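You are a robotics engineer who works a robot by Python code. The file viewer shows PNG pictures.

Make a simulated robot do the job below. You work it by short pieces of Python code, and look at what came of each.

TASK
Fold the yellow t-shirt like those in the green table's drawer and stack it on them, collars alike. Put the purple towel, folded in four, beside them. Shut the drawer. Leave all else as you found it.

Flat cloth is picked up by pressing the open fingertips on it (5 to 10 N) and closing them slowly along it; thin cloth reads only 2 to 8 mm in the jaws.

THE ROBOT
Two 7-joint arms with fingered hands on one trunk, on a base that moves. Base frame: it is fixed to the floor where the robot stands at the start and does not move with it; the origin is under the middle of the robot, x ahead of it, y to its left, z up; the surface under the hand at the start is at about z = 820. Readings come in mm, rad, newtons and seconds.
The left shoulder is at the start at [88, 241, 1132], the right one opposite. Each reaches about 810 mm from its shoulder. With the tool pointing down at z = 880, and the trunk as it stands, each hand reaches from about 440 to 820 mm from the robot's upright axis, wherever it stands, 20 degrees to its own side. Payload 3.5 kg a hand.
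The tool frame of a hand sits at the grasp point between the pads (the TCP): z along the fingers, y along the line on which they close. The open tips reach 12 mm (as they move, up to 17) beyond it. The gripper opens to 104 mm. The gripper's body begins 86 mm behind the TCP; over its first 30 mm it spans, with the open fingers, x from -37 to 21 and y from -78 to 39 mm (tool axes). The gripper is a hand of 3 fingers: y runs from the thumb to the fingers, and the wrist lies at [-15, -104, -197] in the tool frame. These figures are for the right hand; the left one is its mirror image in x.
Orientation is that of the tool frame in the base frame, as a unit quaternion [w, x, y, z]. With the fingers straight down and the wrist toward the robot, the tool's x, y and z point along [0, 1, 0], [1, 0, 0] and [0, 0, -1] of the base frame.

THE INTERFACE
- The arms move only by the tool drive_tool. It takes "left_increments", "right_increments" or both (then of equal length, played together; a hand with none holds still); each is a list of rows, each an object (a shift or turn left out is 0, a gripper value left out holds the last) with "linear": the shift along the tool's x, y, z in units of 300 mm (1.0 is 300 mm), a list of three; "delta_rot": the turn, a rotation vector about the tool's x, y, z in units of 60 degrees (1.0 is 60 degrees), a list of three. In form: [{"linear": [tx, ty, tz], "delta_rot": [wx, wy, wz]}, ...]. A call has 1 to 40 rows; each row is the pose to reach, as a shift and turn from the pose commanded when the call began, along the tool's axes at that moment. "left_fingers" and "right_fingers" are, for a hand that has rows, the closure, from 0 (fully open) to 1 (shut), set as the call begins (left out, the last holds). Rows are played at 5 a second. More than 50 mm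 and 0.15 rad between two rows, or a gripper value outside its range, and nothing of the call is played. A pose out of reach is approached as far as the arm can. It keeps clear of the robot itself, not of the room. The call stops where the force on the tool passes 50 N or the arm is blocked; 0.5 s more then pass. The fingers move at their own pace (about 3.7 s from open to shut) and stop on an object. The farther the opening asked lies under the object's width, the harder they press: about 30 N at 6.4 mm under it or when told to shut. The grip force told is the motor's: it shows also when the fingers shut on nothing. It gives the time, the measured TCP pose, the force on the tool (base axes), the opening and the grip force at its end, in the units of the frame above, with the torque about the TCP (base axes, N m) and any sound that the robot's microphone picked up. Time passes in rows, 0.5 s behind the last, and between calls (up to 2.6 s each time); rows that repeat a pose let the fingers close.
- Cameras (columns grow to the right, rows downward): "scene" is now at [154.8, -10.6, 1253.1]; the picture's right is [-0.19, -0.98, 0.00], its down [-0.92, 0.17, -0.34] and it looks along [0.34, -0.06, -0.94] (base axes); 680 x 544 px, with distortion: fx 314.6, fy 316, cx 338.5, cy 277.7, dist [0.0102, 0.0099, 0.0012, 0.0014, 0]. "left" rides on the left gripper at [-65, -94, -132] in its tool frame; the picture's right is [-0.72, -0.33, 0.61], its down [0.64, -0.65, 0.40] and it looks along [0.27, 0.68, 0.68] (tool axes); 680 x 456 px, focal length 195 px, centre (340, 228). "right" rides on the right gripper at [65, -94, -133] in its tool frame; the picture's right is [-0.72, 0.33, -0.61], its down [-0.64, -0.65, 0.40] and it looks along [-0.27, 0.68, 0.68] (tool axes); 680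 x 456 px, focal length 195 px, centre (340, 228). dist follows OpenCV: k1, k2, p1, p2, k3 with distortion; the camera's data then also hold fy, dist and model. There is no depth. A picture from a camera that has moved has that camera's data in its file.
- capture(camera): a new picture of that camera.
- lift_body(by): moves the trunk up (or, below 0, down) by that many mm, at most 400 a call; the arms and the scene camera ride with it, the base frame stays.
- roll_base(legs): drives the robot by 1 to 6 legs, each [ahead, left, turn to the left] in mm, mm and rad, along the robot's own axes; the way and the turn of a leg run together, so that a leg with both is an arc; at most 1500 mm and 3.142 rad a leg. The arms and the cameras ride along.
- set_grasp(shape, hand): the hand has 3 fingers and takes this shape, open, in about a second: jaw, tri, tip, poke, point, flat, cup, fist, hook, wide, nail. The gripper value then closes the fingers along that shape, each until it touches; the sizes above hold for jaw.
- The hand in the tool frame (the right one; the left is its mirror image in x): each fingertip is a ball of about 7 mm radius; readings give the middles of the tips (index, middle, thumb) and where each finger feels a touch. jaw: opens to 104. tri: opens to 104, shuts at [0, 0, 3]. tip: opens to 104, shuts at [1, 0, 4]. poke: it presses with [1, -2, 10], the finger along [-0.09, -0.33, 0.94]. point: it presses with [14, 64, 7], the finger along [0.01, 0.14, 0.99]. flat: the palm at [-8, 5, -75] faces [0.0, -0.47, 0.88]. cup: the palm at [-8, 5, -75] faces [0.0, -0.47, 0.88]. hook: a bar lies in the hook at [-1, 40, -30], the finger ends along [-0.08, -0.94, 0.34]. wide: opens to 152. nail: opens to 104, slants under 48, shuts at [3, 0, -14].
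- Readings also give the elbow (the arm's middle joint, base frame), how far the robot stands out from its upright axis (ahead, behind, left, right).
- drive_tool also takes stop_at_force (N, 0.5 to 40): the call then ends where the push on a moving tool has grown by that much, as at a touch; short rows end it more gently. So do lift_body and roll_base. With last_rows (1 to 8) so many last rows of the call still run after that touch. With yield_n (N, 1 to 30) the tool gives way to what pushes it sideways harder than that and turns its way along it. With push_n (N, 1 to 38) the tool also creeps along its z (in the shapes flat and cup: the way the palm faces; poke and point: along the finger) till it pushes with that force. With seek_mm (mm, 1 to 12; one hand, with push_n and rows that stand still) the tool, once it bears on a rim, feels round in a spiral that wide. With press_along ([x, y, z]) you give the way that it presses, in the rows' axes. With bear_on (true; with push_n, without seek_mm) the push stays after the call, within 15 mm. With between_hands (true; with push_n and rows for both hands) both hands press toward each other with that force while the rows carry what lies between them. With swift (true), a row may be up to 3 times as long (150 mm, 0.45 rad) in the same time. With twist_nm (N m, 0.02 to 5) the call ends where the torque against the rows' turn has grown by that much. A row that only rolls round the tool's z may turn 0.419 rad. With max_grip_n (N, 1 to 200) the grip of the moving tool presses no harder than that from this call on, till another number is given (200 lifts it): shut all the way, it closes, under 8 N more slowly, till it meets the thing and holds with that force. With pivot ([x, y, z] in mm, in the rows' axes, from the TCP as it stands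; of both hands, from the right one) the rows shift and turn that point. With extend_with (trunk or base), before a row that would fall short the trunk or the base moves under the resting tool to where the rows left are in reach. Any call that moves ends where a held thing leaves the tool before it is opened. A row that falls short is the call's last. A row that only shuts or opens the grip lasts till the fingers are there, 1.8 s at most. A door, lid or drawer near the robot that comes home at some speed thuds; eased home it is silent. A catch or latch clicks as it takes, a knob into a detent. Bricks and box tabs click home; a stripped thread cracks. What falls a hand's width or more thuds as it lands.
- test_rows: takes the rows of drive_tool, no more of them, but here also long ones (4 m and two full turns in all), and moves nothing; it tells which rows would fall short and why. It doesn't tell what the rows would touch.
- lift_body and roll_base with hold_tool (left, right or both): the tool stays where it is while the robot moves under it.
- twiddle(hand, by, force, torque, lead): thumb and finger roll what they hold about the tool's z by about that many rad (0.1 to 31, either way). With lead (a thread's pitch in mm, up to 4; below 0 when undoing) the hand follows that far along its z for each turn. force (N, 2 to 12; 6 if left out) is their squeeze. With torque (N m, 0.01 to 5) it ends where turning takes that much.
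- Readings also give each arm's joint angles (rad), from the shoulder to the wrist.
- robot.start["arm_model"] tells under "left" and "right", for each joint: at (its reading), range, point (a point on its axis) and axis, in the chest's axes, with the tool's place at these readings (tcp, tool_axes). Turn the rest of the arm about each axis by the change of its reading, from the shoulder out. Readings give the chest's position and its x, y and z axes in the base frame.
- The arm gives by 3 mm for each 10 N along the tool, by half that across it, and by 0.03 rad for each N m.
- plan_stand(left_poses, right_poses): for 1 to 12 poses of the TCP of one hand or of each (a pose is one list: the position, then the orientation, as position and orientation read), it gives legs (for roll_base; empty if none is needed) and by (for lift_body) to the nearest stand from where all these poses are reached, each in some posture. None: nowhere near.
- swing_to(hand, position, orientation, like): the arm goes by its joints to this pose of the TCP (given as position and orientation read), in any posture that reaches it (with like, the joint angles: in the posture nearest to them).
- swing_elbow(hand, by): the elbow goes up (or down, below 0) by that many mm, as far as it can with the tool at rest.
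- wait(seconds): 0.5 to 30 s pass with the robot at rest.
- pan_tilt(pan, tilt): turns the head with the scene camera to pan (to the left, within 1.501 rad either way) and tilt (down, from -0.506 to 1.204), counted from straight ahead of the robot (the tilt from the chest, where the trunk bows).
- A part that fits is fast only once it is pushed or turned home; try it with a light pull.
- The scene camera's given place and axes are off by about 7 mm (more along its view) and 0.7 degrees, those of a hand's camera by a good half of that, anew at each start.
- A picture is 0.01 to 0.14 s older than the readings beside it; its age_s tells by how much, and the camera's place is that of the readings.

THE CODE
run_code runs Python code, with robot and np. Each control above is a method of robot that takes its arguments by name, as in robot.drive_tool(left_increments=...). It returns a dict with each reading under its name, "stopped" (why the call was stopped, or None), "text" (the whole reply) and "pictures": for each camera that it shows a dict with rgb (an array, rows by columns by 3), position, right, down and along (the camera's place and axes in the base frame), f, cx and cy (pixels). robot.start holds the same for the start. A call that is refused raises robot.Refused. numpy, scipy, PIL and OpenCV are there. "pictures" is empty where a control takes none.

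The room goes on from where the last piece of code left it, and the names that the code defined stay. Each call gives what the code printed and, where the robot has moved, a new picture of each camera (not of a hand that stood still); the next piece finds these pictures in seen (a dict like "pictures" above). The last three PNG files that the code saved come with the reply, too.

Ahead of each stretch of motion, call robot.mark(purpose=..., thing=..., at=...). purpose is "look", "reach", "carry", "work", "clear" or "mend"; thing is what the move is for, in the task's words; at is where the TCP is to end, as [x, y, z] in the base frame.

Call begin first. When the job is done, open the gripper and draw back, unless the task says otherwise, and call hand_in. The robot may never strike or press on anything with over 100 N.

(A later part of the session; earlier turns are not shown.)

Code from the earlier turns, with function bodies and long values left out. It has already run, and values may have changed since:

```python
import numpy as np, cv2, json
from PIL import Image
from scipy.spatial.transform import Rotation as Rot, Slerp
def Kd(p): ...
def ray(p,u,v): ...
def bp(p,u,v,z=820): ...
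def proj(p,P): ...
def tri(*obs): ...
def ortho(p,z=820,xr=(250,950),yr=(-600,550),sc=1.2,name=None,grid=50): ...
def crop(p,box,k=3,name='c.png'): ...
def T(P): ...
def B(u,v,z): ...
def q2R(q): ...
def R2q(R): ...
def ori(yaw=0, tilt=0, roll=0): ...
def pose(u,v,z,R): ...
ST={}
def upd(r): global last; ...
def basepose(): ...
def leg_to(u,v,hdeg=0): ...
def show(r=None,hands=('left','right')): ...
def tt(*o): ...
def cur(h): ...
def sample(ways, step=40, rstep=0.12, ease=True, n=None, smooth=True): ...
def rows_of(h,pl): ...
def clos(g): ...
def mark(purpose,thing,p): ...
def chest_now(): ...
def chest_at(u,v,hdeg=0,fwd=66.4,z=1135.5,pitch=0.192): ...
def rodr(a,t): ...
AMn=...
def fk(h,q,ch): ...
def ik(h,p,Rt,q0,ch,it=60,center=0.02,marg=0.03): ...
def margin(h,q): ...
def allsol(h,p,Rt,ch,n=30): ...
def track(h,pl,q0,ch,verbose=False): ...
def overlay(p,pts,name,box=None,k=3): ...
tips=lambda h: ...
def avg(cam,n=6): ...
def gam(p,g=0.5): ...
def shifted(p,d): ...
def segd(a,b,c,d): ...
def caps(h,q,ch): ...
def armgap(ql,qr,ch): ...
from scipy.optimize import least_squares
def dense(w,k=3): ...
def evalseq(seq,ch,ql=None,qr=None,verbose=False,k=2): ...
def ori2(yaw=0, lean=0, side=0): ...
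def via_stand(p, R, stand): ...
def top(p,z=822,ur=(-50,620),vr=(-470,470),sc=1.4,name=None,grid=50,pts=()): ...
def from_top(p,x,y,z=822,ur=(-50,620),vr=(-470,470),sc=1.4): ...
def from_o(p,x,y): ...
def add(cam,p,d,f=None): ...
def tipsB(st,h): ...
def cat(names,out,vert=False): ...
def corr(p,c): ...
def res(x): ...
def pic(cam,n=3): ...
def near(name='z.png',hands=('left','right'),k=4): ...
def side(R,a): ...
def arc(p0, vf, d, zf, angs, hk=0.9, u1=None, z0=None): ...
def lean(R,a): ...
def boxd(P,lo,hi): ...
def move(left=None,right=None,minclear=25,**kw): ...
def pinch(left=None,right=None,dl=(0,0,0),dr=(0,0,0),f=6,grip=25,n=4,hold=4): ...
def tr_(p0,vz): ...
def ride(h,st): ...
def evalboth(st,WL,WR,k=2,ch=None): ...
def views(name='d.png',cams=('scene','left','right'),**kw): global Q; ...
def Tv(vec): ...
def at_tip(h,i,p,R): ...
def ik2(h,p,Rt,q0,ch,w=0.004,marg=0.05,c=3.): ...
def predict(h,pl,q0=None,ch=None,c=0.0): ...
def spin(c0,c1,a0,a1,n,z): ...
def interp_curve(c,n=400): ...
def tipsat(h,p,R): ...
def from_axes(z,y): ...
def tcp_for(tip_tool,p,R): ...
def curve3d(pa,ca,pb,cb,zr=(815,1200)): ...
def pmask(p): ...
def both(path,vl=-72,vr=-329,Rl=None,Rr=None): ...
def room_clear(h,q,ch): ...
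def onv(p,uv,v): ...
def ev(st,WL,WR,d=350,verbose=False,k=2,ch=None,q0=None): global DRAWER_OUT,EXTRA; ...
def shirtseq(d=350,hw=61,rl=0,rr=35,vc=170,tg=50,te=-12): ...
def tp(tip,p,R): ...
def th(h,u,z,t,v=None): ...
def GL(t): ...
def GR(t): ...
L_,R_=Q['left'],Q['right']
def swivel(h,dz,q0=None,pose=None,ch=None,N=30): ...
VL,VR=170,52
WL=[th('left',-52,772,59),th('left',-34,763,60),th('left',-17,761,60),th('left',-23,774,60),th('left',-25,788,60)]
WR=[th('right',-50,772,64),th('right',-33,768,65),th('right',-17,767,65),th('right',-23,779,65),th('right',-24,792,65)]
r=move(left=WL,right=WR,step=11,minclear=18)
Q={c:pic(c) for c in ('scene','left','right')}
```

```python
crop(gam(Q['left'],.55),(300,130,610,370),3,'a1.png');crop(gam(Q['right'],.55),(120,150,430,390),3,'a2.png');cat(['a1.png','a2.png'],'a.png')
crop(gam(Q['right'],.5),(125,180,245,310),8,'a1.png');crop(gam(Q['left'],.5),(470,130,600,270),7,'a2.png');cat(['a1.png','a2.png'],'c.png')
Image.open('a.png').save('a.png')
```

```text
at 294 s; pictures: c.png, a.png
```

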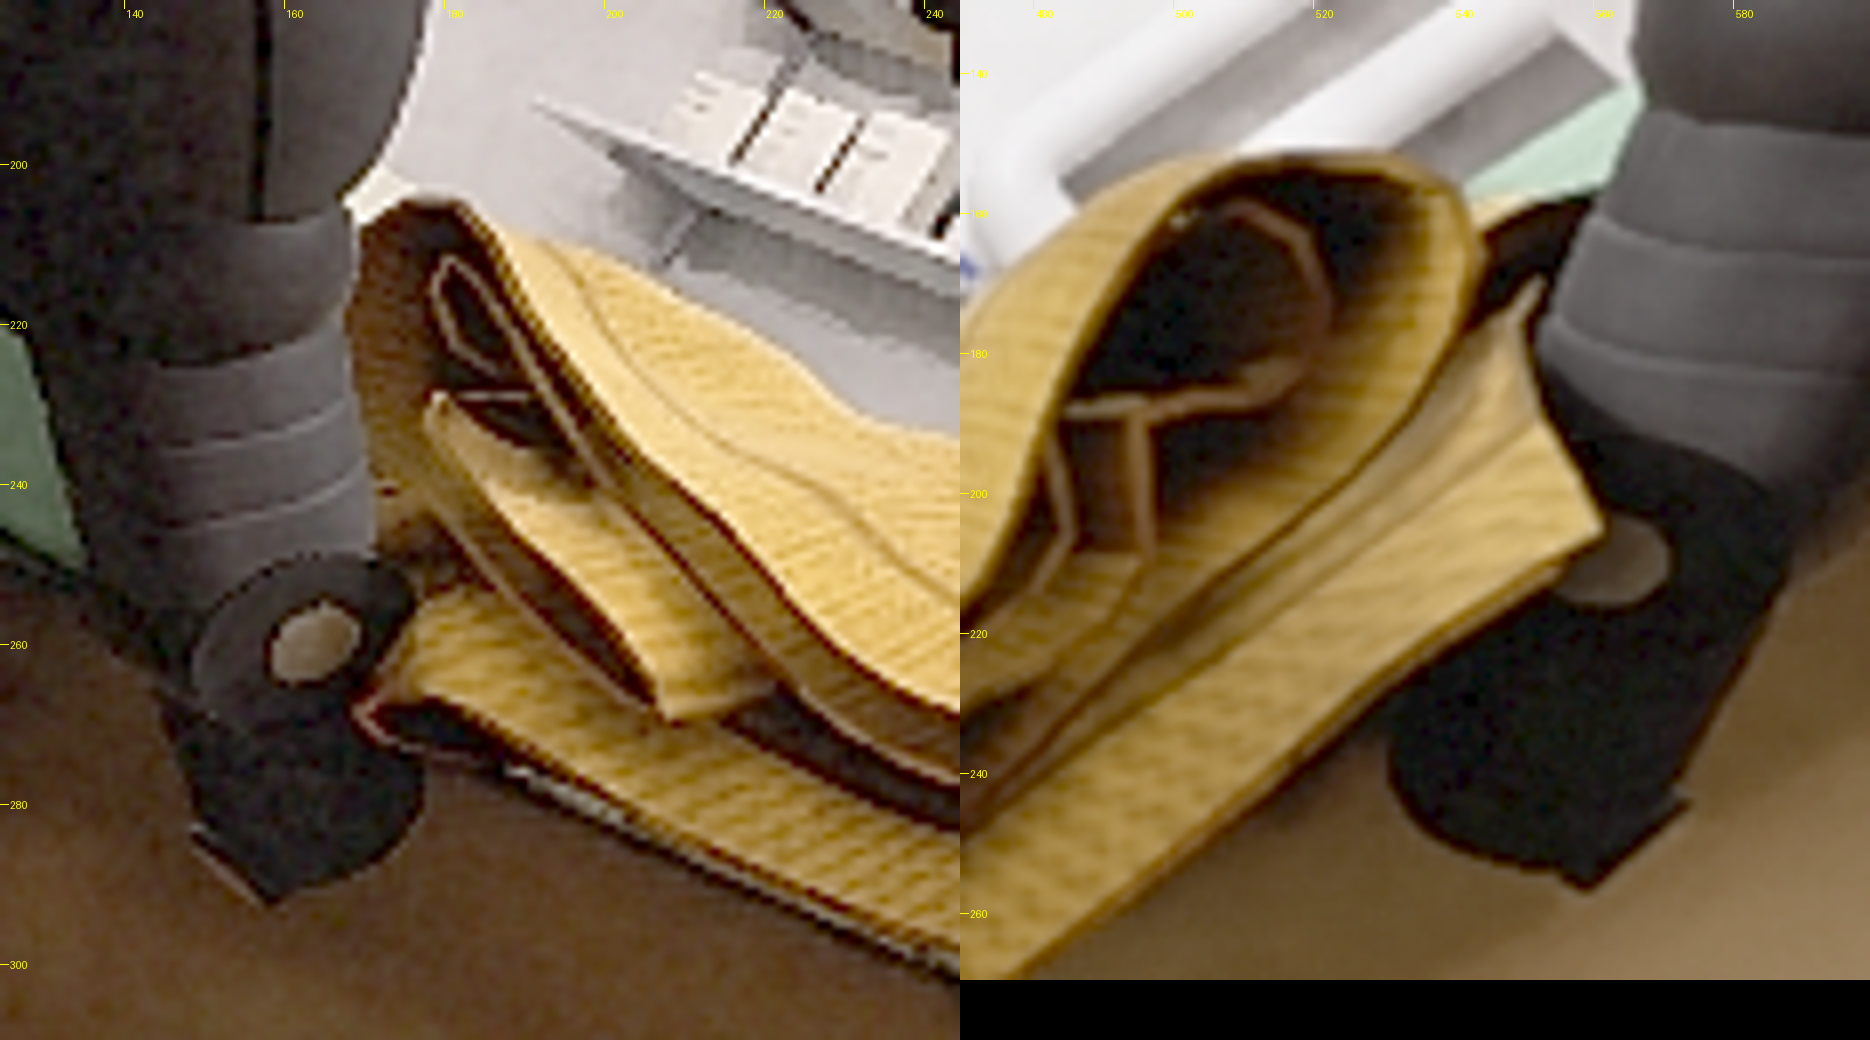

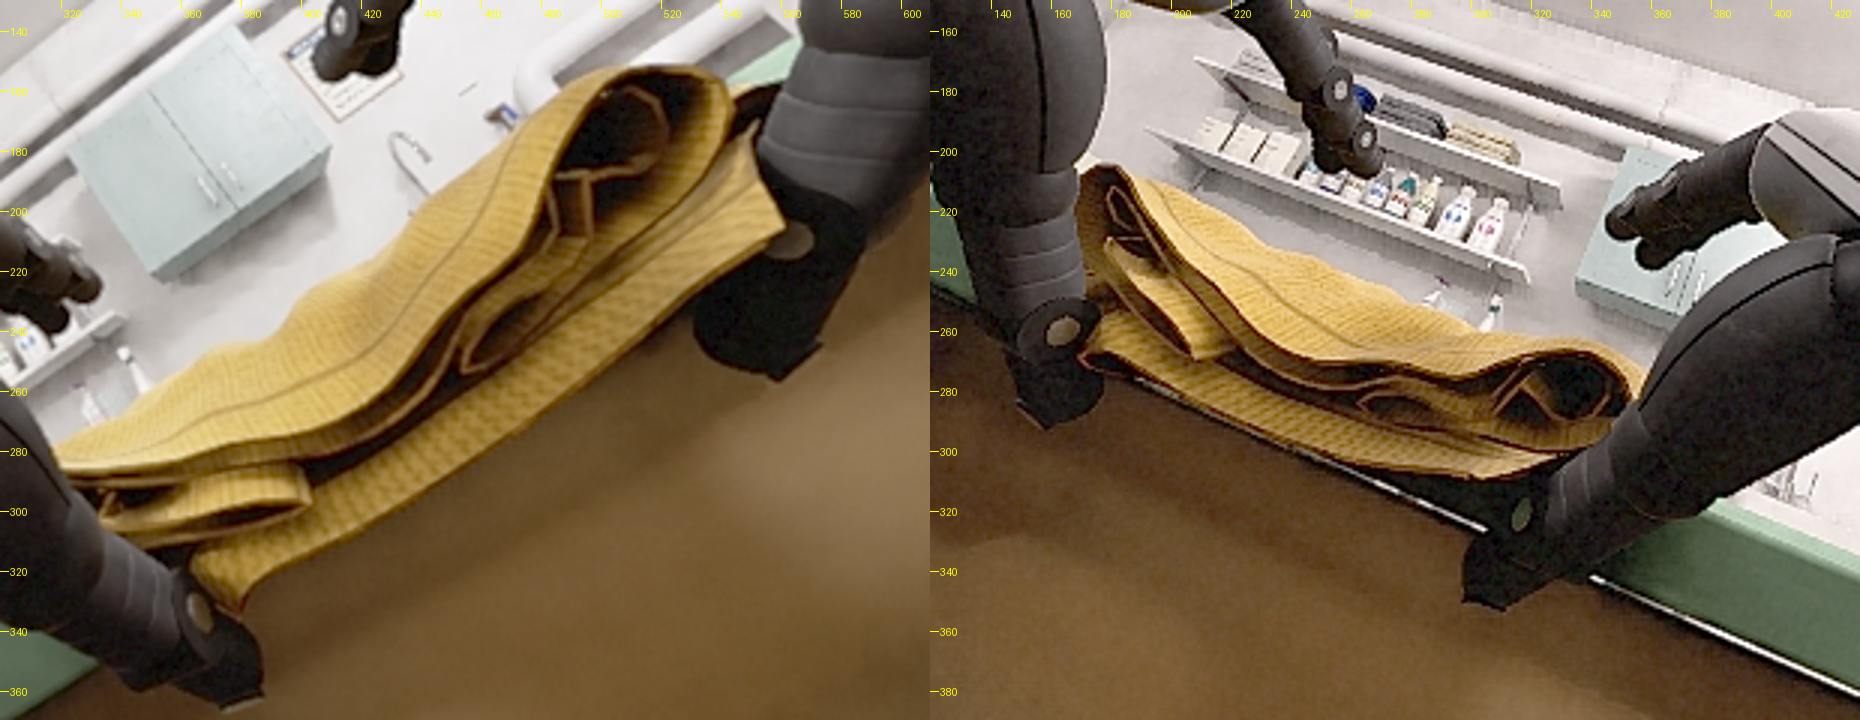

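View /workdir/runs/start0/c.png

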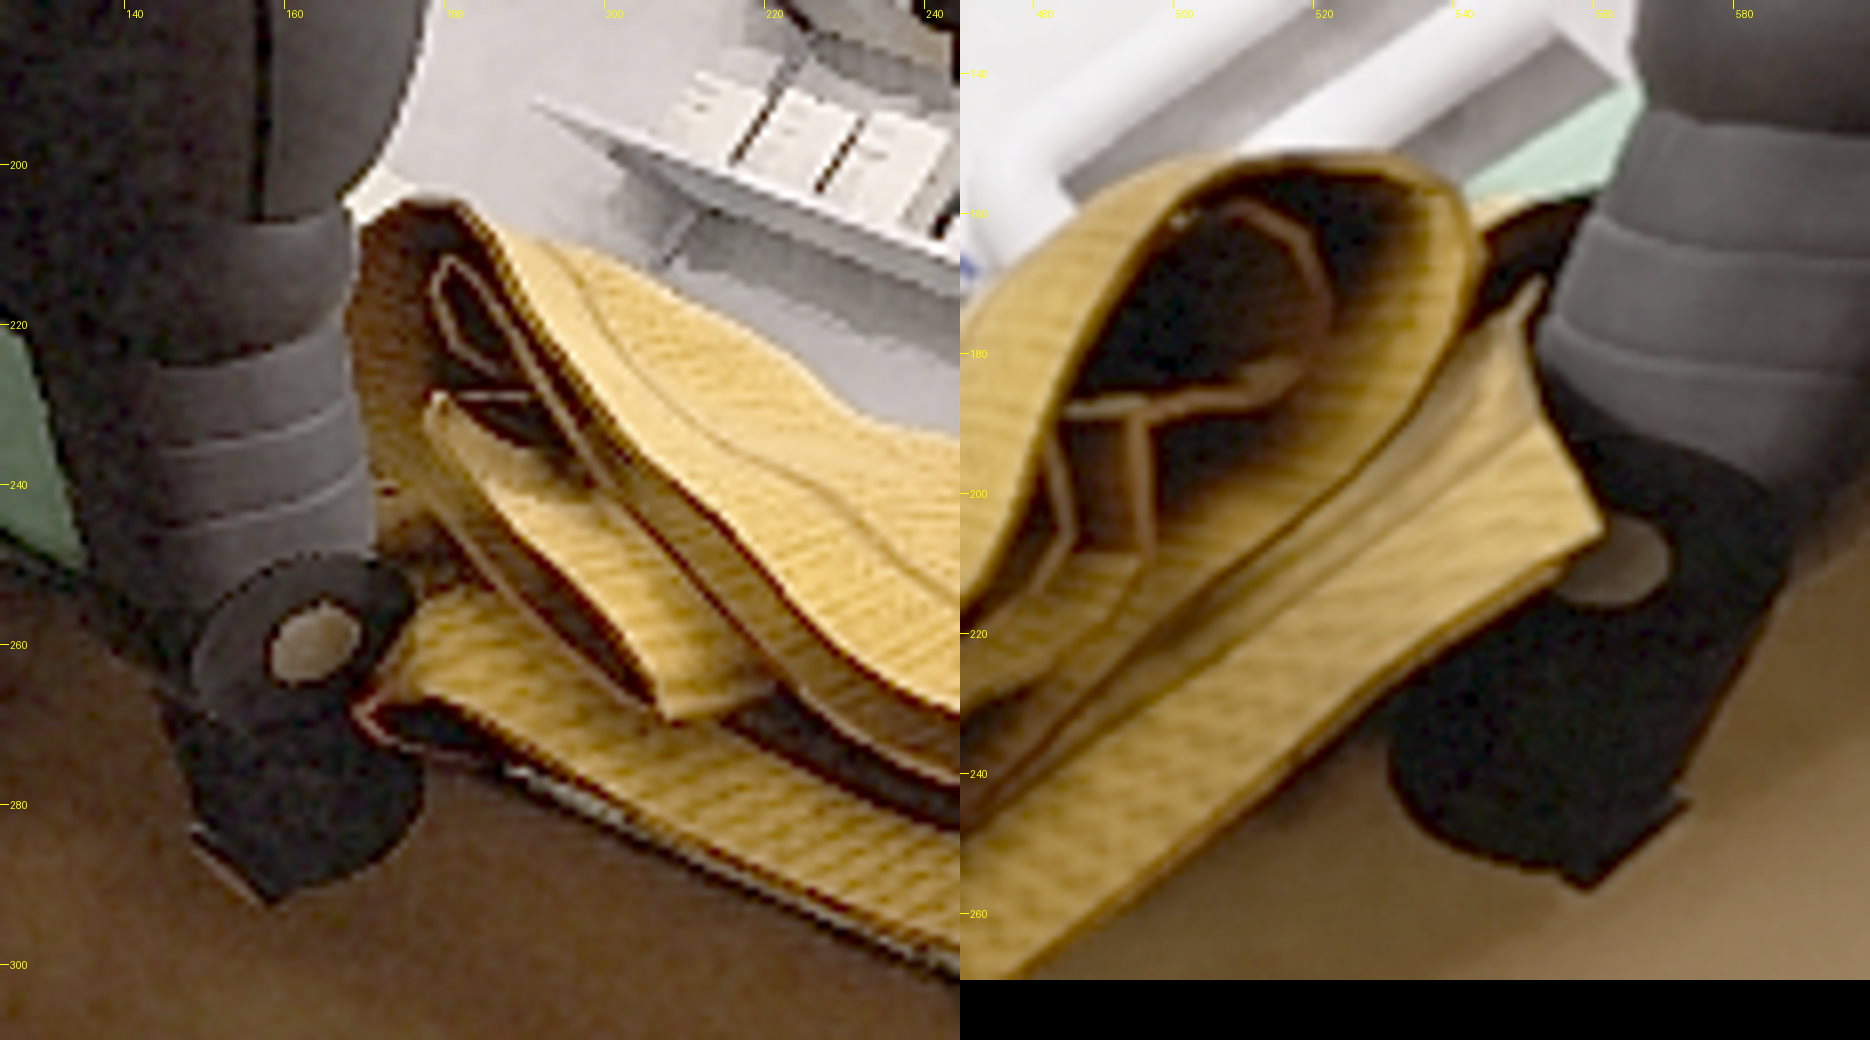

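```python
def closing(h,t0,t1,path,N=17):
    G=GL if h=='left' else GR;v=VL if h=='left' else VR
    ts=[p[0] for p in path];out=[]
    for i in range(1,N+1):
        t=i*0.2;g=max(104-28*(t+0.1),7);R=G(t0+(t1-t0)*i/N)
        u=np.interp(t,ts,[p[1] for p in path]);z=np.interp(t,ts,[p[2] for p in path])
        out.append((tp(np.array([0,-(8+g/2),2.5]),(u,v,z),R),R))
    return out
PL_=closing('left',60,56,[(0,-24,789),(0.8,-22,804),(1.6,-20,813),(3.4,-18,823)])
PR_=closing('right',65,58,[(0,-24,792),(0.8,-22,805),(1.6,-20,813),(3.4,-18,823)])
for h,P in (('left',PL_),('right',PR_)): print(predict(h,P)[:2],P[-1][0])
r=upd(robot.drive_tool(left_increments=rows_of('left',PL_+[PL_[-1]]*3),right_increments=rows_of('right',PR_+[PR_[-1]]*3),left_fingers=1,right_fingers=1,max_grip_n=28));show(r)
Q={c:pic(c) for c in ('scene','left','right')}
crop(gam(Q['left'],.6),(290,130,600,370),3,'a1.png');crop(gam(Q['right'],.6),(120,150,430,390),3,'a2.png');cat(['a1.png','a2.png'],'a.png')
crop(gam(Q['scene'],.8),(215,165,385,300),6,'c.png')
```

```text
((np.float64(40.341994463667035), 'fore/front'), 0.0022319570328129274) [-13.6 170.4 833.9]
((np.float64(62.89276166067809), 'fore/front'), 0.00476152400266239) [-13.7  50.7 833.9]
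t 300.8 stopped None base [-636.7 -205.4   19.6] chest [-283.4, 10.1, 1135.6] trunk [-230.0, 524.0]
  left T [-13.8 170.8 836. ] F [-2.3  3.8  5.6] gap 0.0 grip 28.2 elbow [-463.6  269.4 1003. ] q [1.27, 0.6, -1.71, 1.18, 1.66, 0.62, -0.19]
  right T [-14.4  50.3 835.7] F [-0.3  1.8  5. ] gap 0.0 grip 27.7 elbow [-240.3 -315.4  953. ] q [1.15, 0.08, -1.71, 1.11, -0.87, -1.2, 2.38]
  extra {'left_mean force': [-0.84, 4.35, 5.07], 'right_mean force': [0.44, 1.59, 4.12], "left joints allow a turn about the tool's z of": [4.887, -1.222], "right joints allow a turn about the tool's z of": [2.094, -2.443]}
at 301 s; pictures: scene, right, left, a.png, c.png
```

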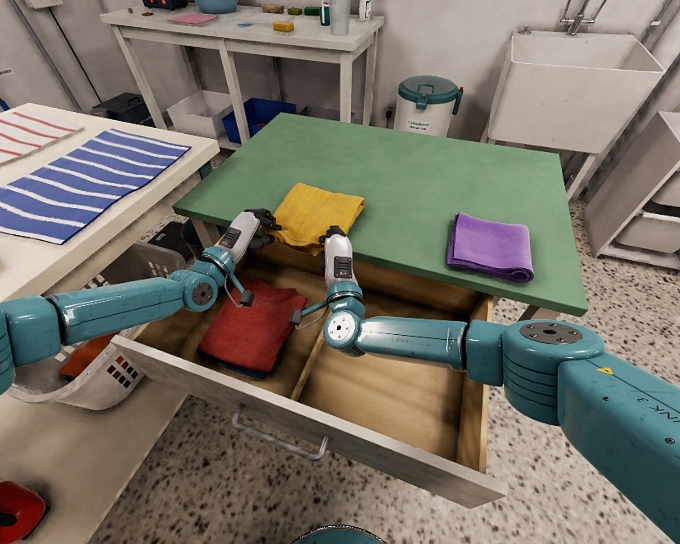

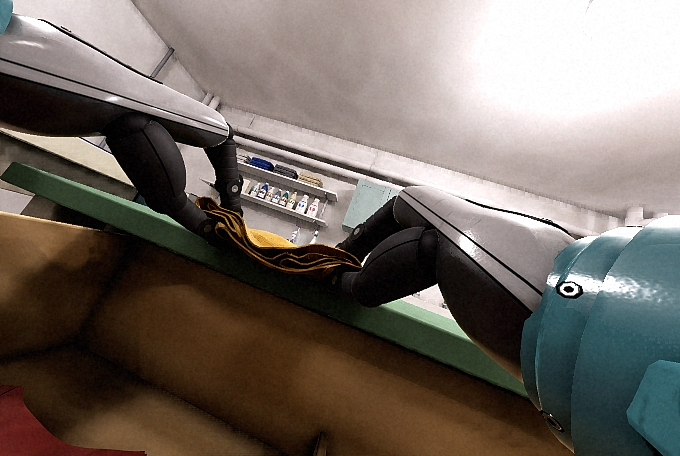

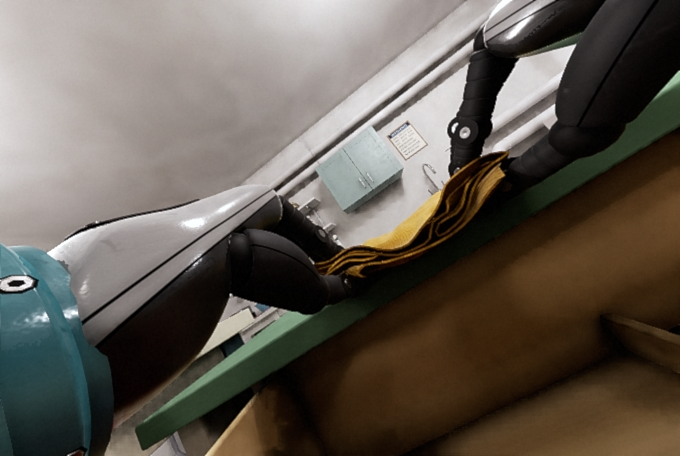

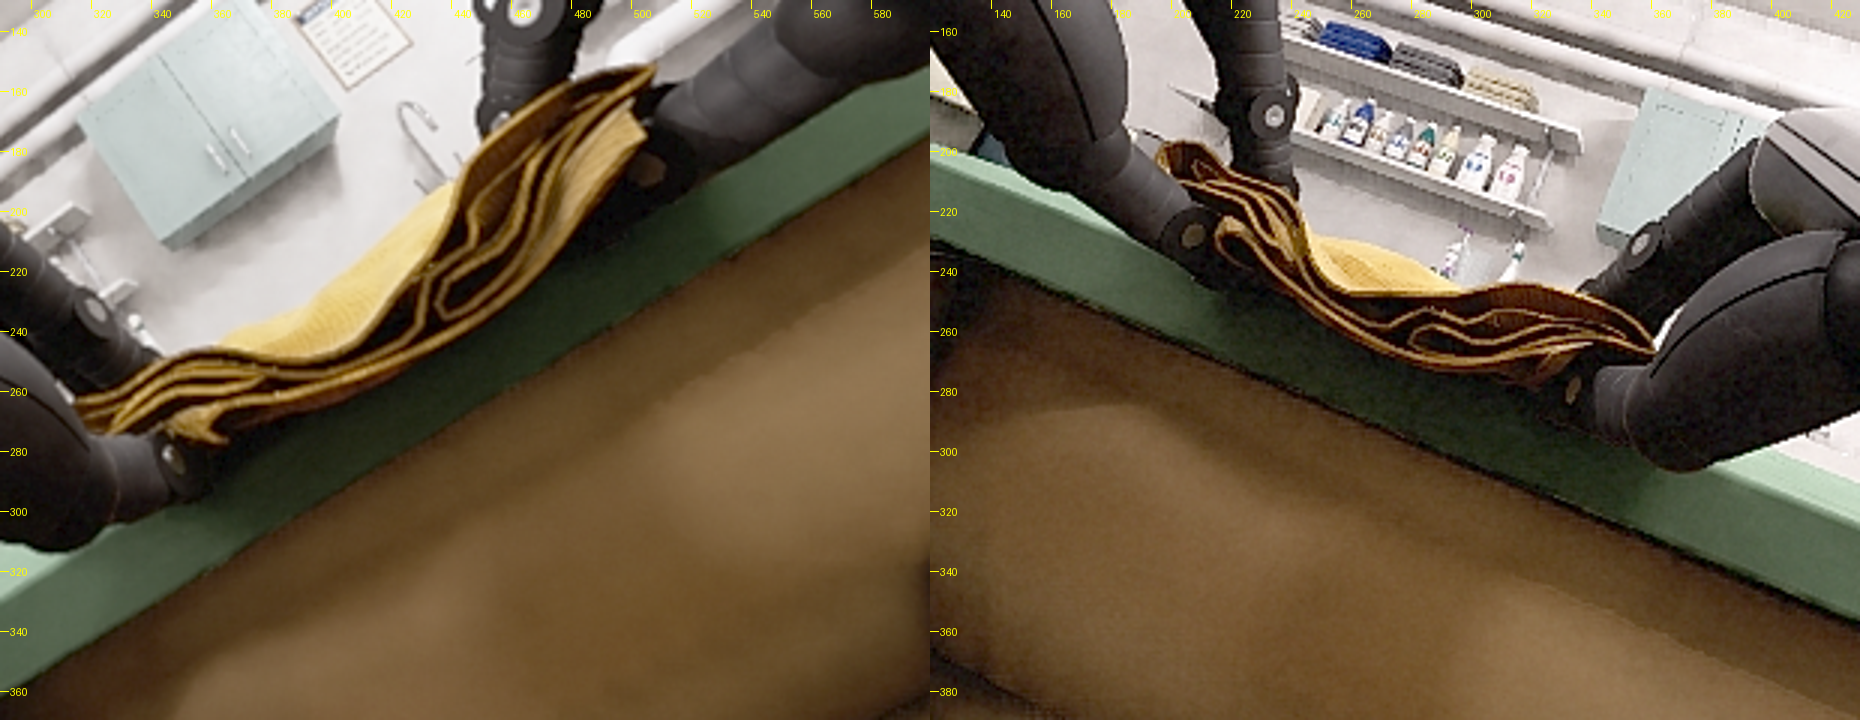

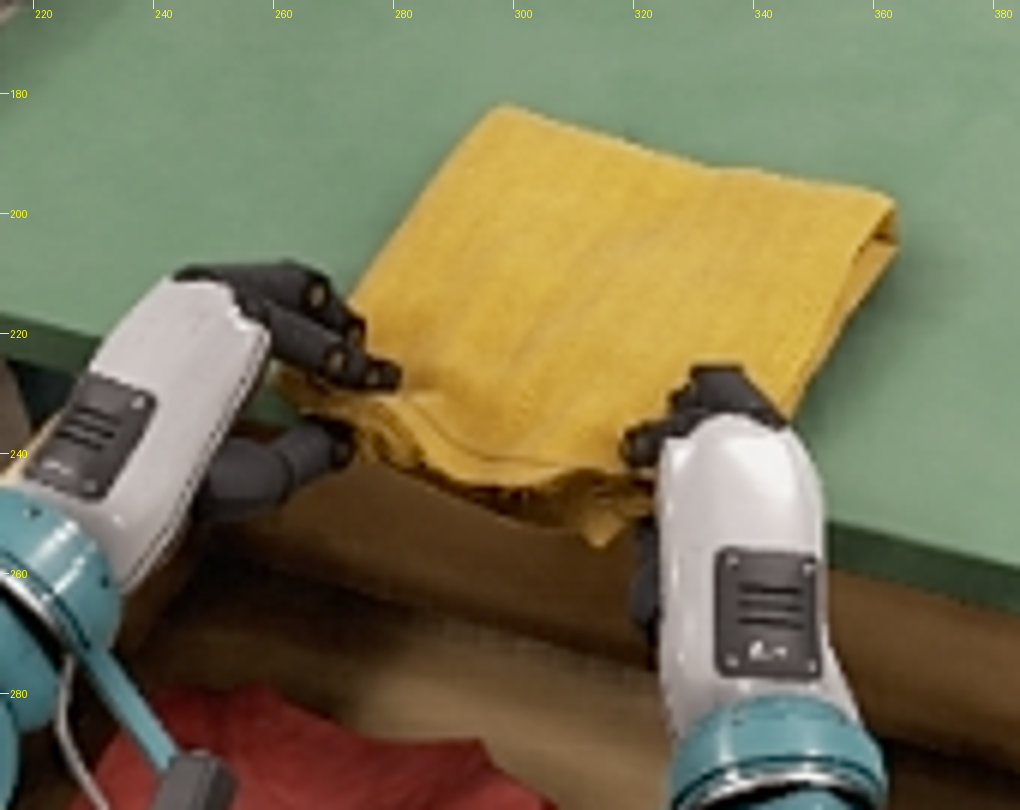

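```python
def both(key,vl=171,vr=50):
    WL=[((u,vl+dv,z),ori(0,t,-10)) for u,dv,z,t in key];WR=[((u,vr+dv,z),ori(0,t,32)) for u,dv,z,t in key];return WL,WR
key=[(-20,0,900,48),(-42,3,990,32),(-110,25,1000,25),(-225,55,950,20),(-266,60,912,16)]
lay=[(-262,60,872,14),(-205,60,845,4),(-140,60,790,-6),(-105,60,745,-12),(-93,60,718,-14),(-70,60,718,5),(-80,60,790,15)]
WL,WR=both(key+lay)
_=ev(tuple(basepose()),[cur('left')]+WL,[cur('right')]+WR,d=340,ch=chest_now(),q0={h:ST[h+'_joint angles'] for h in ('left','right')},verbose=True)
move(left=WL,right=WR,test=True)
```

```text
(np.float64(-636.7023631654184), np.float64(-205.3589071347326), np.float64(19.559239276068283))  | l err 40 marg 0.01 clear 29 wrist/sideL | r err 0 marg 0.19 clear 67 fore/front | gap 55
    l [1.26, 0.6, -1.7, 1.18, 1.65, 0.62, -0.19] 0 [-464.8  268.5 1002. ] 43 fore/front
    l [1.5, 0.74, -1.77, 1.46, 2.18, 0.43, -0.59] 0 [-475.4  301.7 1062.8] 115 upper/pile
    l [2.26, 0.64, -2.45, 1.65, 2.82, 0.28, -0.58] 0 [-468.5  285.9 1233.1] 217 upper/pile
    l [2.42, 0.81, -2.56, 1.79, 2.85, 0.13, -0.65] 11 [-524.1  310.4 1246.8] 204 fore/pile
    l [2.34, 1.24, -2.56, 2.0, 2.85, 0.09, -1.02] 33 [-623.8  351.7 1173.4] 112 fore/pile
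    l [2.24, 1.35, -2.56, 2.05, 2.85, 0.11, -1.14] 40 [-651.9  353.6 1147.3] 97 fore/pile
    l [2.16, 1.29, -2.56, 2.03, 2.85, 0.14, -1.12] 28 [-634.5  354.2 1147.9] 96 fore/pile
    l [1.97, 1.09, -2.19, 1.84, 1.27, -0.42, 0.65] 0 [-566.6  347.  1148.5] 109 upper/pile
    l [1.71, 0.77, -1.98, 1.36, 1.66, -0.57, 0.28] 0 [-476.3  310.6 1108.4] 104 wrist/sideL
    l [1.53, 0.53, -1.82, 0.9, 1.83, -0.72, 0.0] 0 [-424.7  261.7 1062.8] 65 wrist/sideL
    l [1.44, 0.37, -1.72, 0.58, 1.88, -0.8, -0.18] 0 [-400.4  221.6 1035.3] 41 wrist/sideL
    l [1.36, 0.55, -1.66, 0.89, 1.78, -0.4, -0.15] 0 [-441.5  260.5 1022.5] 29 wrist/sideL
    l [1.42, 0.78, -1.64, 1.3, 1.31, -0.29, 0.33] 0 [-489.2  306.6 1051.4] 81 wrist/sideL
    r [1.13, 0.08, -1.69, 1.11, -0.89, -1.19, 2.37] 0 [-242.6 -316.6  950.6] 67 fore/front
    r [1.23, 0.2, -1.54, 1.46, -0.56, -1.2, 2.07] 0 [-215.3 -342.7  978.8] 119 fore/front
    r [1.39, 0.21, -1.33, 1.7, -0.04, -1.36, 1.8] 0 [-192.4 -340.1 1027.5] 177 upper/sideR
    r [1.39, 0.09, -1.3, 1.77, 0.05, -1.58, 1.8] 0 [-202.3 -304.  1029. ] 177 upper/sideR
    r [1.27, -0.13, -1.43, 1.8, -0.04, -1.8, 1.94] 0 [-245.8 -249.8  995.9] 149 upper/sideR
    r [1.17, -0.19, -1.49, 1.78, -0.08, -1.82, 2.0] 0 [-269.6 -240.5  971.5] 120 upper/front
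    r [1.1, -0.15, -1.51, 1.73, -0.12, -1.73, 2.02] 0 [-277.  -252.9  951.7] 99 upper/front
    r [1.1, -0.06, -1.37, 1.62, 0.06, -1.5, 1.97] 0 [-260.1 -277.1  952.2] 102 upper/sideR
    r [1.11, -0.03, -1.28, 1.32, 0.26, -1.19, 1.87] 0 [-252.8 -286.1  954.9] 103 upper/sideR
    r [1.12, -0.07, -1.25, 1.01, 0.42, -0.97, 1.74] 0 [-256.2 -272.3  960.4] 96 wrist/green
    r [1.13, -0.13, -1.26, 0.81, 0.5, -0.84, 1.66] 0 [-262.7 -257.4  964.3] 72 wrist/green
    r [1.09, -0.12, -1.38, 0.85, 0.03, -0.8, 1.95] 0 [-271.3 -261.1  951.2] 88 wrist/green
    r [1.12, -0.04, -1.39, 1.19, -0.11, -1.06, 1.98] 0 [-254.6 -282.7  955. ] 101 fore/front
  predict left clear 31 wrist/sideL err 39 q [1.46, 0.78, -1.71, 1.3, 1.32, -0.26, 0.36] elbow [-486.5  307.  1057.7]
  predict right clear 73 wrist/green err 0 q [1.13, -0.03, -1.41, 1.19, -0.1, -1.06, 1.99] elbow [-253.1 -282.7  956.8]
TEST 23 rows: every row is in reach
left fingertips at the last pose, as now bent (base frame): [[325.0, 206.0, 786.0], [333.0, 219.0, 784.0], [312.0, 218.0, 782.0]]
right fingertips at the last pose, as now bent (base frame): [[284.0, 109.0, 790.0], [285.0, 95.0, 782.0], [268.0, 108.0, 781.0]]
at 301 s; pictures: scene
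```

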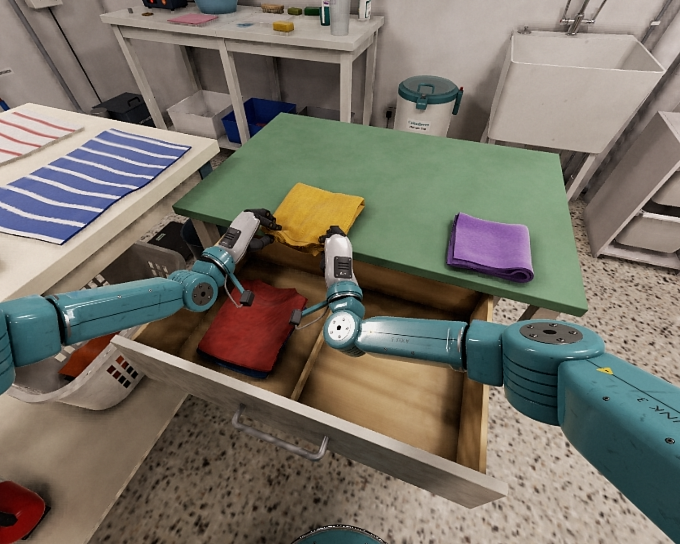

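```python
A=((-18,171,875),ori(0,54,-10))
best,err,qA,els=predict('left',dense([cur('left'),A],4));print('A',best,np.round(qA,2).tolist(),els[-1])
for dz in (0,-60,-90,-110):
    q=swivel('left',dz,q0=qA,pose=A) if dz else qA
    print(dz,np.round(q,2).tolist(),room_clear('left',q,chest_now()))
    best,err,q2,els=predict('left',dense([A]+WL,3),q0=q);print('  %.0f %s'%best,round(err),np.round(q2,2).tolist(),els[::3].round().tolist())
```

```text
A (np.float64(43.08442666680956), 'fore/front') [1.31, 0.7, -1.62, 1.35, 1.82, 0.49, -0.38] [-479.1  288.5 1020.5]
0 [1.31, 0.7, -1.62, 1.35, 1.82, 0.49, -0.38] (np.float64(78.70999034954107), 'fore/front')
  29 wrist/sideL 40 [1.41, 0.78, -1.62, 1.3, 1.31, -0.3, 0.32] [[-480.0, 288.0, 1020.0], [-480.0, 302.0, 1053.0], [-469.0, 287.0, 1232.0], [-524.0, 310.0, 1247.0], [-624.0, 352.0, 1173.0], [-652.0, 354.0, 1147.0], [-634.0, 354.0, 1148.0], [-566.0, 347.0, 1149.0], [-477.0, 311.0, 1106.0], [-426.0, 262.0, 1060.0], [-401.0, 222.0, 1033.0], [-443.0, 260.0, 1019.0], [-490.0, 306.0, 1049.0]]
-60 [0.98, 0.64, -1.07, 1.35, 1.59, 0.21, -0.49] (np.float64(68.00281821417423), 'fore/front')
  29 wrist/sideL 40 [1.41, 0.78, -1.62, 1.3, 1.31, -0.3, 0.32] [[-504.0, 267.0, 960.0], [-491.0, 297.0, 1024.0], [-469.0, 288.0, 1231.0], [-524.0, 310.0, 1247.0], [-624.0, 352.0, 1173.0], [-652.0, 354.0, 1147.0], [-634.0, 354.0, 1148.0], [-566.0, 347.0, 1149.0], [-477.0, 311.0, 1106.0], [-426.0, 262.0, 1060.0], [-401.0, 222.0, 1033.0], [-443.0, 260.0, 1019.0], [-490.0, 306.0, 1049.0]]
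-90 [0.84, 0.55, -0.8, 1.35, 1.21, 0.06, -0.29] (np.float64(59.33100162771636), 'fore/front')
  29 wrist/sideL 0 [0.81, 0.47, -0.42, 1.3, 0.92, -0.86, -0.17] [[-512.0, 244.0, 931.0], [-509.0, 217.0, 909.0], [-473.0, 240.0, 955.0], [-510.0, 274.0, 965.0], [-631.0, 299.0, 957.0], [-676.0, 295.0, 957.0], [-675.0, 286.0, 945.0], [-587.0, 280.0, 938.0], [-498.0, 249.0, 945.0], [-440.0, 217.0, 966.0], [-409.0, 195.0, 985.0], [-458.0, 208.0, 939.0], [-505.0, 232.0, 924.0]]
-110 [0.76, 0.47, -0.62, 1.35, -1.25, 0.07, 2.03] (np.float64(53.727064971077596), 'fore/front')
  29 wrist/sideL 0 [1.36, 0.78, -1.54, 1.3, 1.29, -0.33, 0.29] [[-514.0, 224.0, 912.0], [-499.0, 290.0, 1001.0], [-483.0, 311.0, 1184.0], [-537.0, 324.0, 1225.0], [-650.0, 353.0, 1157.0], [-682.0, 350.0, 1131.0], [-664.0, 353.0, 1124.0], [-577.0, 350.0, 1122.0], [-483.0, 313.0, 1091.0], [-429.0, 262.0, 1053.0], [-402.0, 221.0, 1030.0], [-445.0, 259.0, 1014.0], [-493.0, 305.0, 1041.0]]
at 301 s; pictures: none, as the robot has not moved
```

```python
for t1,t2,z1,rl in ((40,25,870,-10),(30,20,865,-10),(35,22,865,-16),(35,22,865,-22),(40,28,870,-22),(30,18,860,-4)):
    key2=[(-18,0,z1,t1),(-26,0,930,t2),(-44,3,992,t2),(-110,25,1000,22),(-225,55,950,18),(-266,60,912,16)]
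    WL2=[((u,171+dv,z),ori(0,t,rl if i<4 else -10)) for i,(u,dv,z,t) in enumerate(key2)]+WL[5:]
    pl=sample({'left':WL2},30,0.1,True,None,True)['left']
    q=np.array(ST['left_joint angles']);qs=[];E=0;best=(1e9,'');ch=chest_now()
    for p,R in pl:
        q,e,er,el=ik2('left',p,R,q,ch,w=0.01,marg=0.01,c=0.0);qs.append(q);E=max(E,e);best=min(best,room_clear('left',q,ch))
    qs=np.array(qs);print((t1,t2,z1,rl),'err %.0f'%E,'%.0f %s'%best,'maxstep',np.abs(np.diff(qs,axis=0)).max().round(2),'q5',qs[::3,4].round(1).tolist(),'q3min',qs[:,2].min().round(2))
```

```text
(40, 25, 870, -10) err 41 29 wrist/sideL maxstep 1.57 q5 [1.7, 2.5, 2.9, 2.9, 2.9, 2.9, 2.9, 1.5, 1.9, 2.0, 2.0] q3min -2.56
(30, 20, 865, -10) err 4 29 wrist/sideL maxstep 1.57 q5 [1.7, 2.4, 2.9, 1.3, 1.1, 1.1, 0.9, 1.3, 1.8, 2.1, 2.0, 2.1] q3min -2.56
(35, 22, 865, -16) err 1 29 wrist/sideL maxstep 0.77 q5 [1.7, 2.0, 2.5, 2.5, 1.3, 1.1, 0.9, 1.5, 2.0, 2.1, 2.0] q3min -2.56
(35, 22, 865, -22) err 23 29 wrist/sideL maxstep 1.08 q5 [1.7, 1.5, 1.2, 0.8, -0.8, -1.1, -1.3, -0.9, -0.7, -0.6, -0.6, -0.6] q3min -2.56
(40, 28, 870, -22) err 23 29 wrist/sideL maxstep 1.11 q5 [1.6, 1.4, 1.3, 1.0, -0.9, -1.2, -1.2, -0.8, -0.6, -0.6, -0.6] q3min -2.56
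(30, 18, 860, -4) err 11 29 wrist/sideL maxstep 1.68 q5 [1.7, 2.6, 2.9, 1.2, 1.0, 1.1, 1.0, 1.3, 1.8, 2.1, 2.0, 2.1] q3min -2.56
at 301 s; pictures: none, as the robot has not moved
```

```python
mark('carry','yellow t-shirt',(-93,170,718))
r=move(left=[A],right=[((-18,50,875),ori(0,54,32))],step=20)
r=upd(robot.swing_elbow(hand='left',by=-92));show(r,('left',))
WL,WR=both(key)
move(left=WL,right=WR,test=True,step=30)
best,err,q2,els=predict('left',dense([cur('left')]+both(key+lay)[0],3));print('  %.0f %s'%best,round(err),np.round(q2,2).tolist(),els[::3].round().tolist())
```

```text
t 302.1 stopped None base [-636.7 -205.4   19.6] chest [-283.2, 10.2, 1136.5] trunk [-230.0, 524.0]
  left T [-17.9 171.  873.6] F [-3.1  2.5  1.4] gap 0.0 grip 28.2 elbow [-476.3  288.1 1024. ] q [1.32, 0.69, -1.66, 1.34, 1.8, 0.51, -0.35]
  right T [-17.1  50.1 873.7] F [-0.9  1.5  0.9] gap 0.0 grip 28.1 elbow [-222.6 -333.2  972. ] q [1.21, 0.16, -1.65, 1.33, -0.71, -1.21, 2.22]
  extra {"left joints allow a turn about the tool's z of": [4.887, -0.873], "right joints allow a turn about the tool's z of": [2.094, -2.269]}
t 303.6 stopped None base [-636.7 -205.4   19.6] chest [-283.0, 10.1, 1136.0] trunk [-230.0, 524.0]
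  left T [-17.8 170.7 872.7] F [-2.8  3.1  1.8] gap 0.0 grip 28.3 elbow [-510.2  251.1  939. ] q [0.88, 0.58, -0.88, 1.34, 1.3, 0.1, -0.34]
  predict left clear 72 fore/front err 0 q [0.25, 0.97, 0.05, 2.19, 1.11, -1.06, 0.21] elbow [-678.7  299.6  964.4]
  predict right clear 106 fore/front err 0 q [1.2, -0.18, -1.51, 1.78, -0.06, -1.82, 2.03] elbow [-265.3 -239.5  977.8]
TEST 14 rows: every row is in reach
left fingertips at the last pose, as now bent (base frame): [[152.0, 274.0, 910.0], [159.0, 287.0, 908.0], [139.0, 286.0, 905.0]]
right fingertips at the last pose, as now bent (base frame): [[111.0, 177.0, 912.0], [112.0, 166.0, 906.0], [95.0, 176.0, 904.0]]
  29 wrist/sideL 0 [0.8, 0.47, -0.4, 1.3, 0.92, -0.87, -0.17] [[-510.0, 249.0, 937.0], [-509.0, 214.0, 908.0], [-472.0, 237.0, 953.0], [-509.0, 271.0, 963.0], [-629.0, 295.0, 952.0], [-673.0, 291.0, 951.0], [-674.0, 282.0, 940.0], [-586.0, 277.0, 935.0], [-498.0, 248.0, 944.0], [-440.0, 216.0, 965.0], [-409.0, 195.0, 985.0], [-458.0, 207.0, 938.0], [-505.0, 230.0, 923.0]]
at 304 s; pictures: scene, right, left
```

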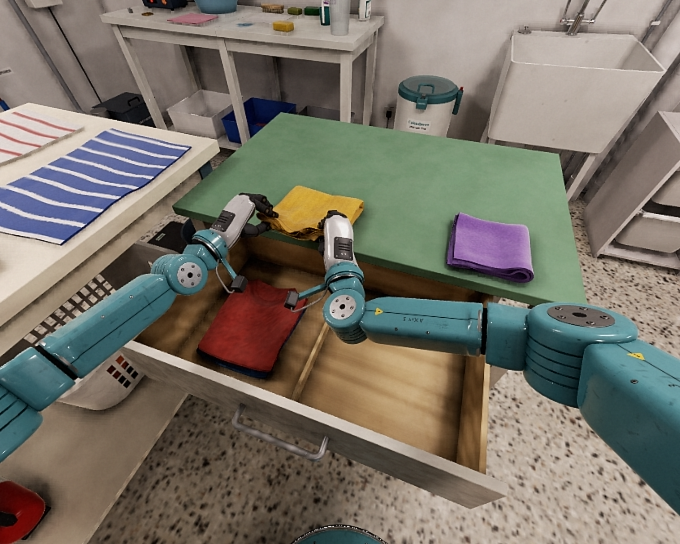

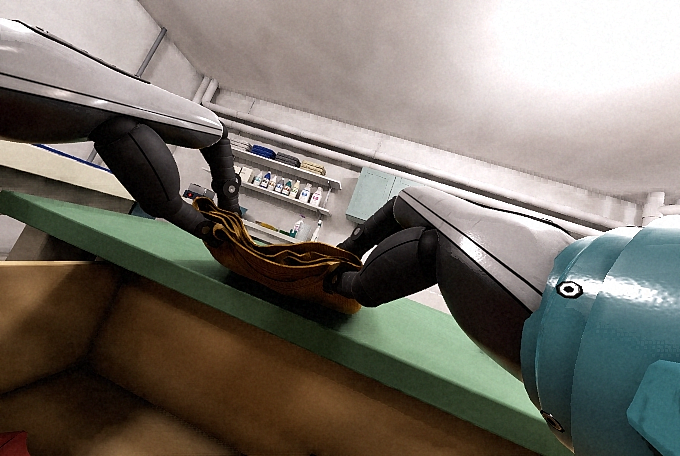

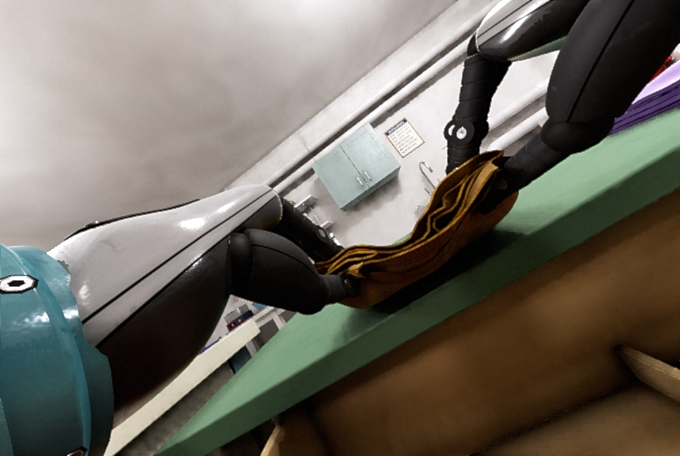

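```python
key=[(-22,0,920,45),(-40,3,995,32),(-105,22,1005,25),(-220,55,960,20),(-262,60,922,16)]
WL,WR=both(key,171.5,49.5)
r=move(left=WL,right=WR,step=26)
Q={c:pic(c) for c in ('scene','left','right')}
crop(gam(Q['scene'],.7),(130,230,370,430),4,'c.png')
```

```text
t 307.6 stopped None base [-636.7 -205.4   19.6] chest [-283.2, 10.1, 1136.4] trunk [-230.0, 524.0]
  left T [-262.5  232.   922.5] F [-0.5  0.7  1.1] gap 0.0 grip 28.3 elbow [-645.5  264.6  917. ] q [0.33, 0.73, 0.16, 2.18, 1.05, -1.31, 0.09]
  right T [-262.5  109.7  922. ] F [-0.4  0.4  0.9] gap 0.0 grip 28.0 elbow [-244.6 -233.3 1020. ] q [1.37, -0.18, -1.58, 1.78, 0.13, -1.83, 2.17]
  extra {"left joints allow a turn about the tool's z of": [3.316, -1.222], "right joints allow a turn about the tool's z of": [0.873, -6.283]}
at 308 s; pictures: scene, right, left, c.png
```

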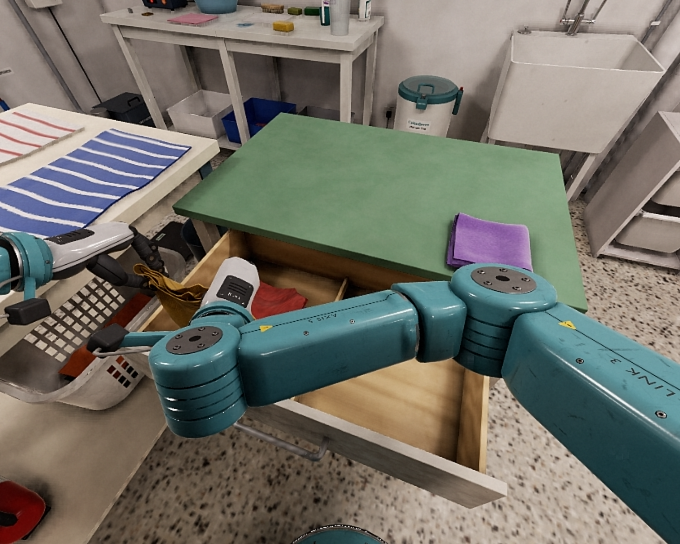

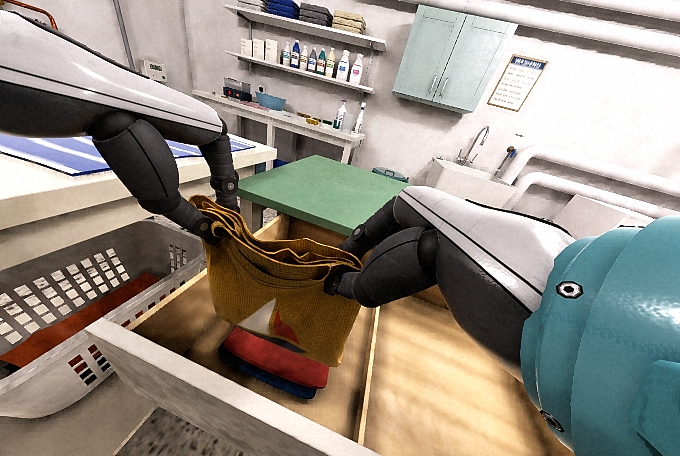

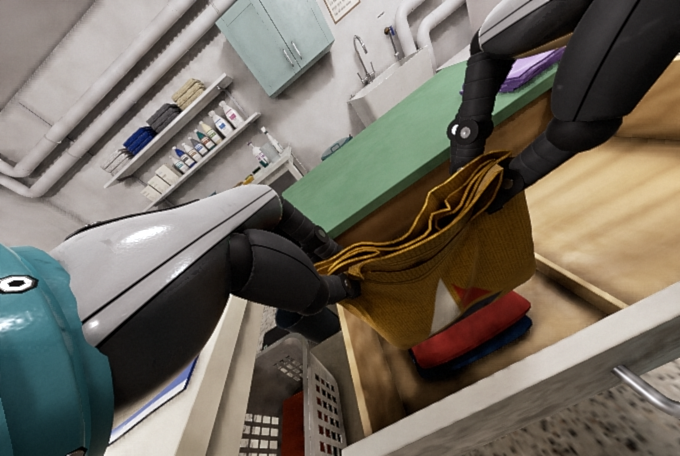

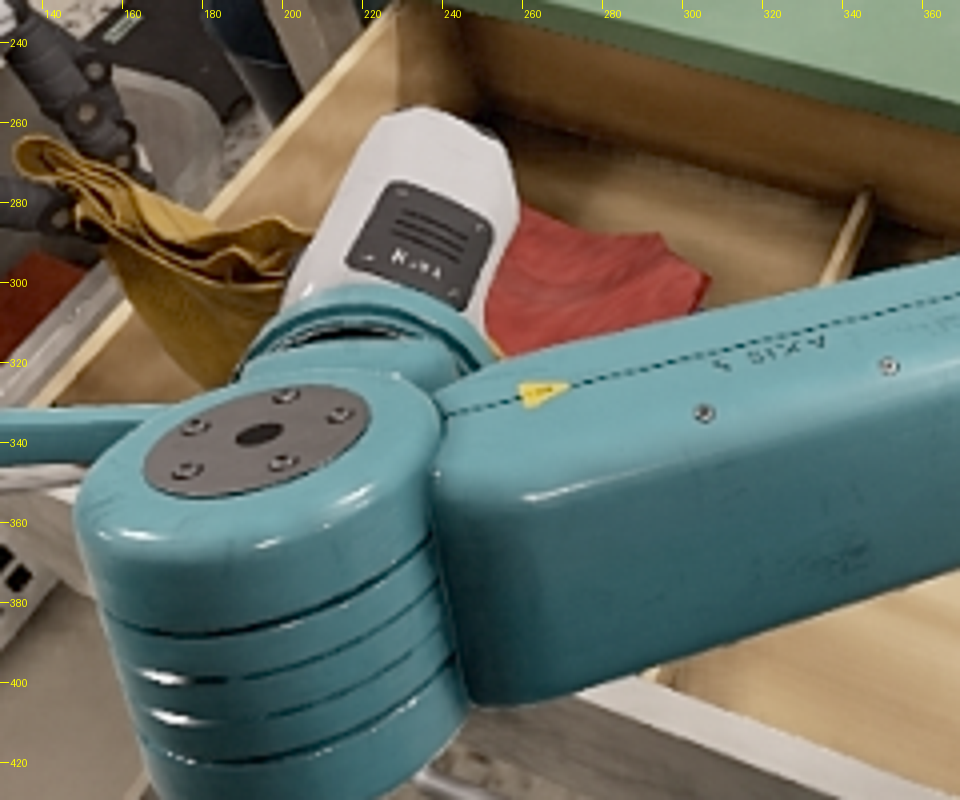

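```python
crop(gam(Q['left'],.6),(330,190,560,400),4,'a1.png');crop(gam(Q['right'],.6),(170,200,400,410),4,'a2.png');cat(['a1.png','a2.png'],'a.png')
```

```text
at 308 s; pictures: a.png
```

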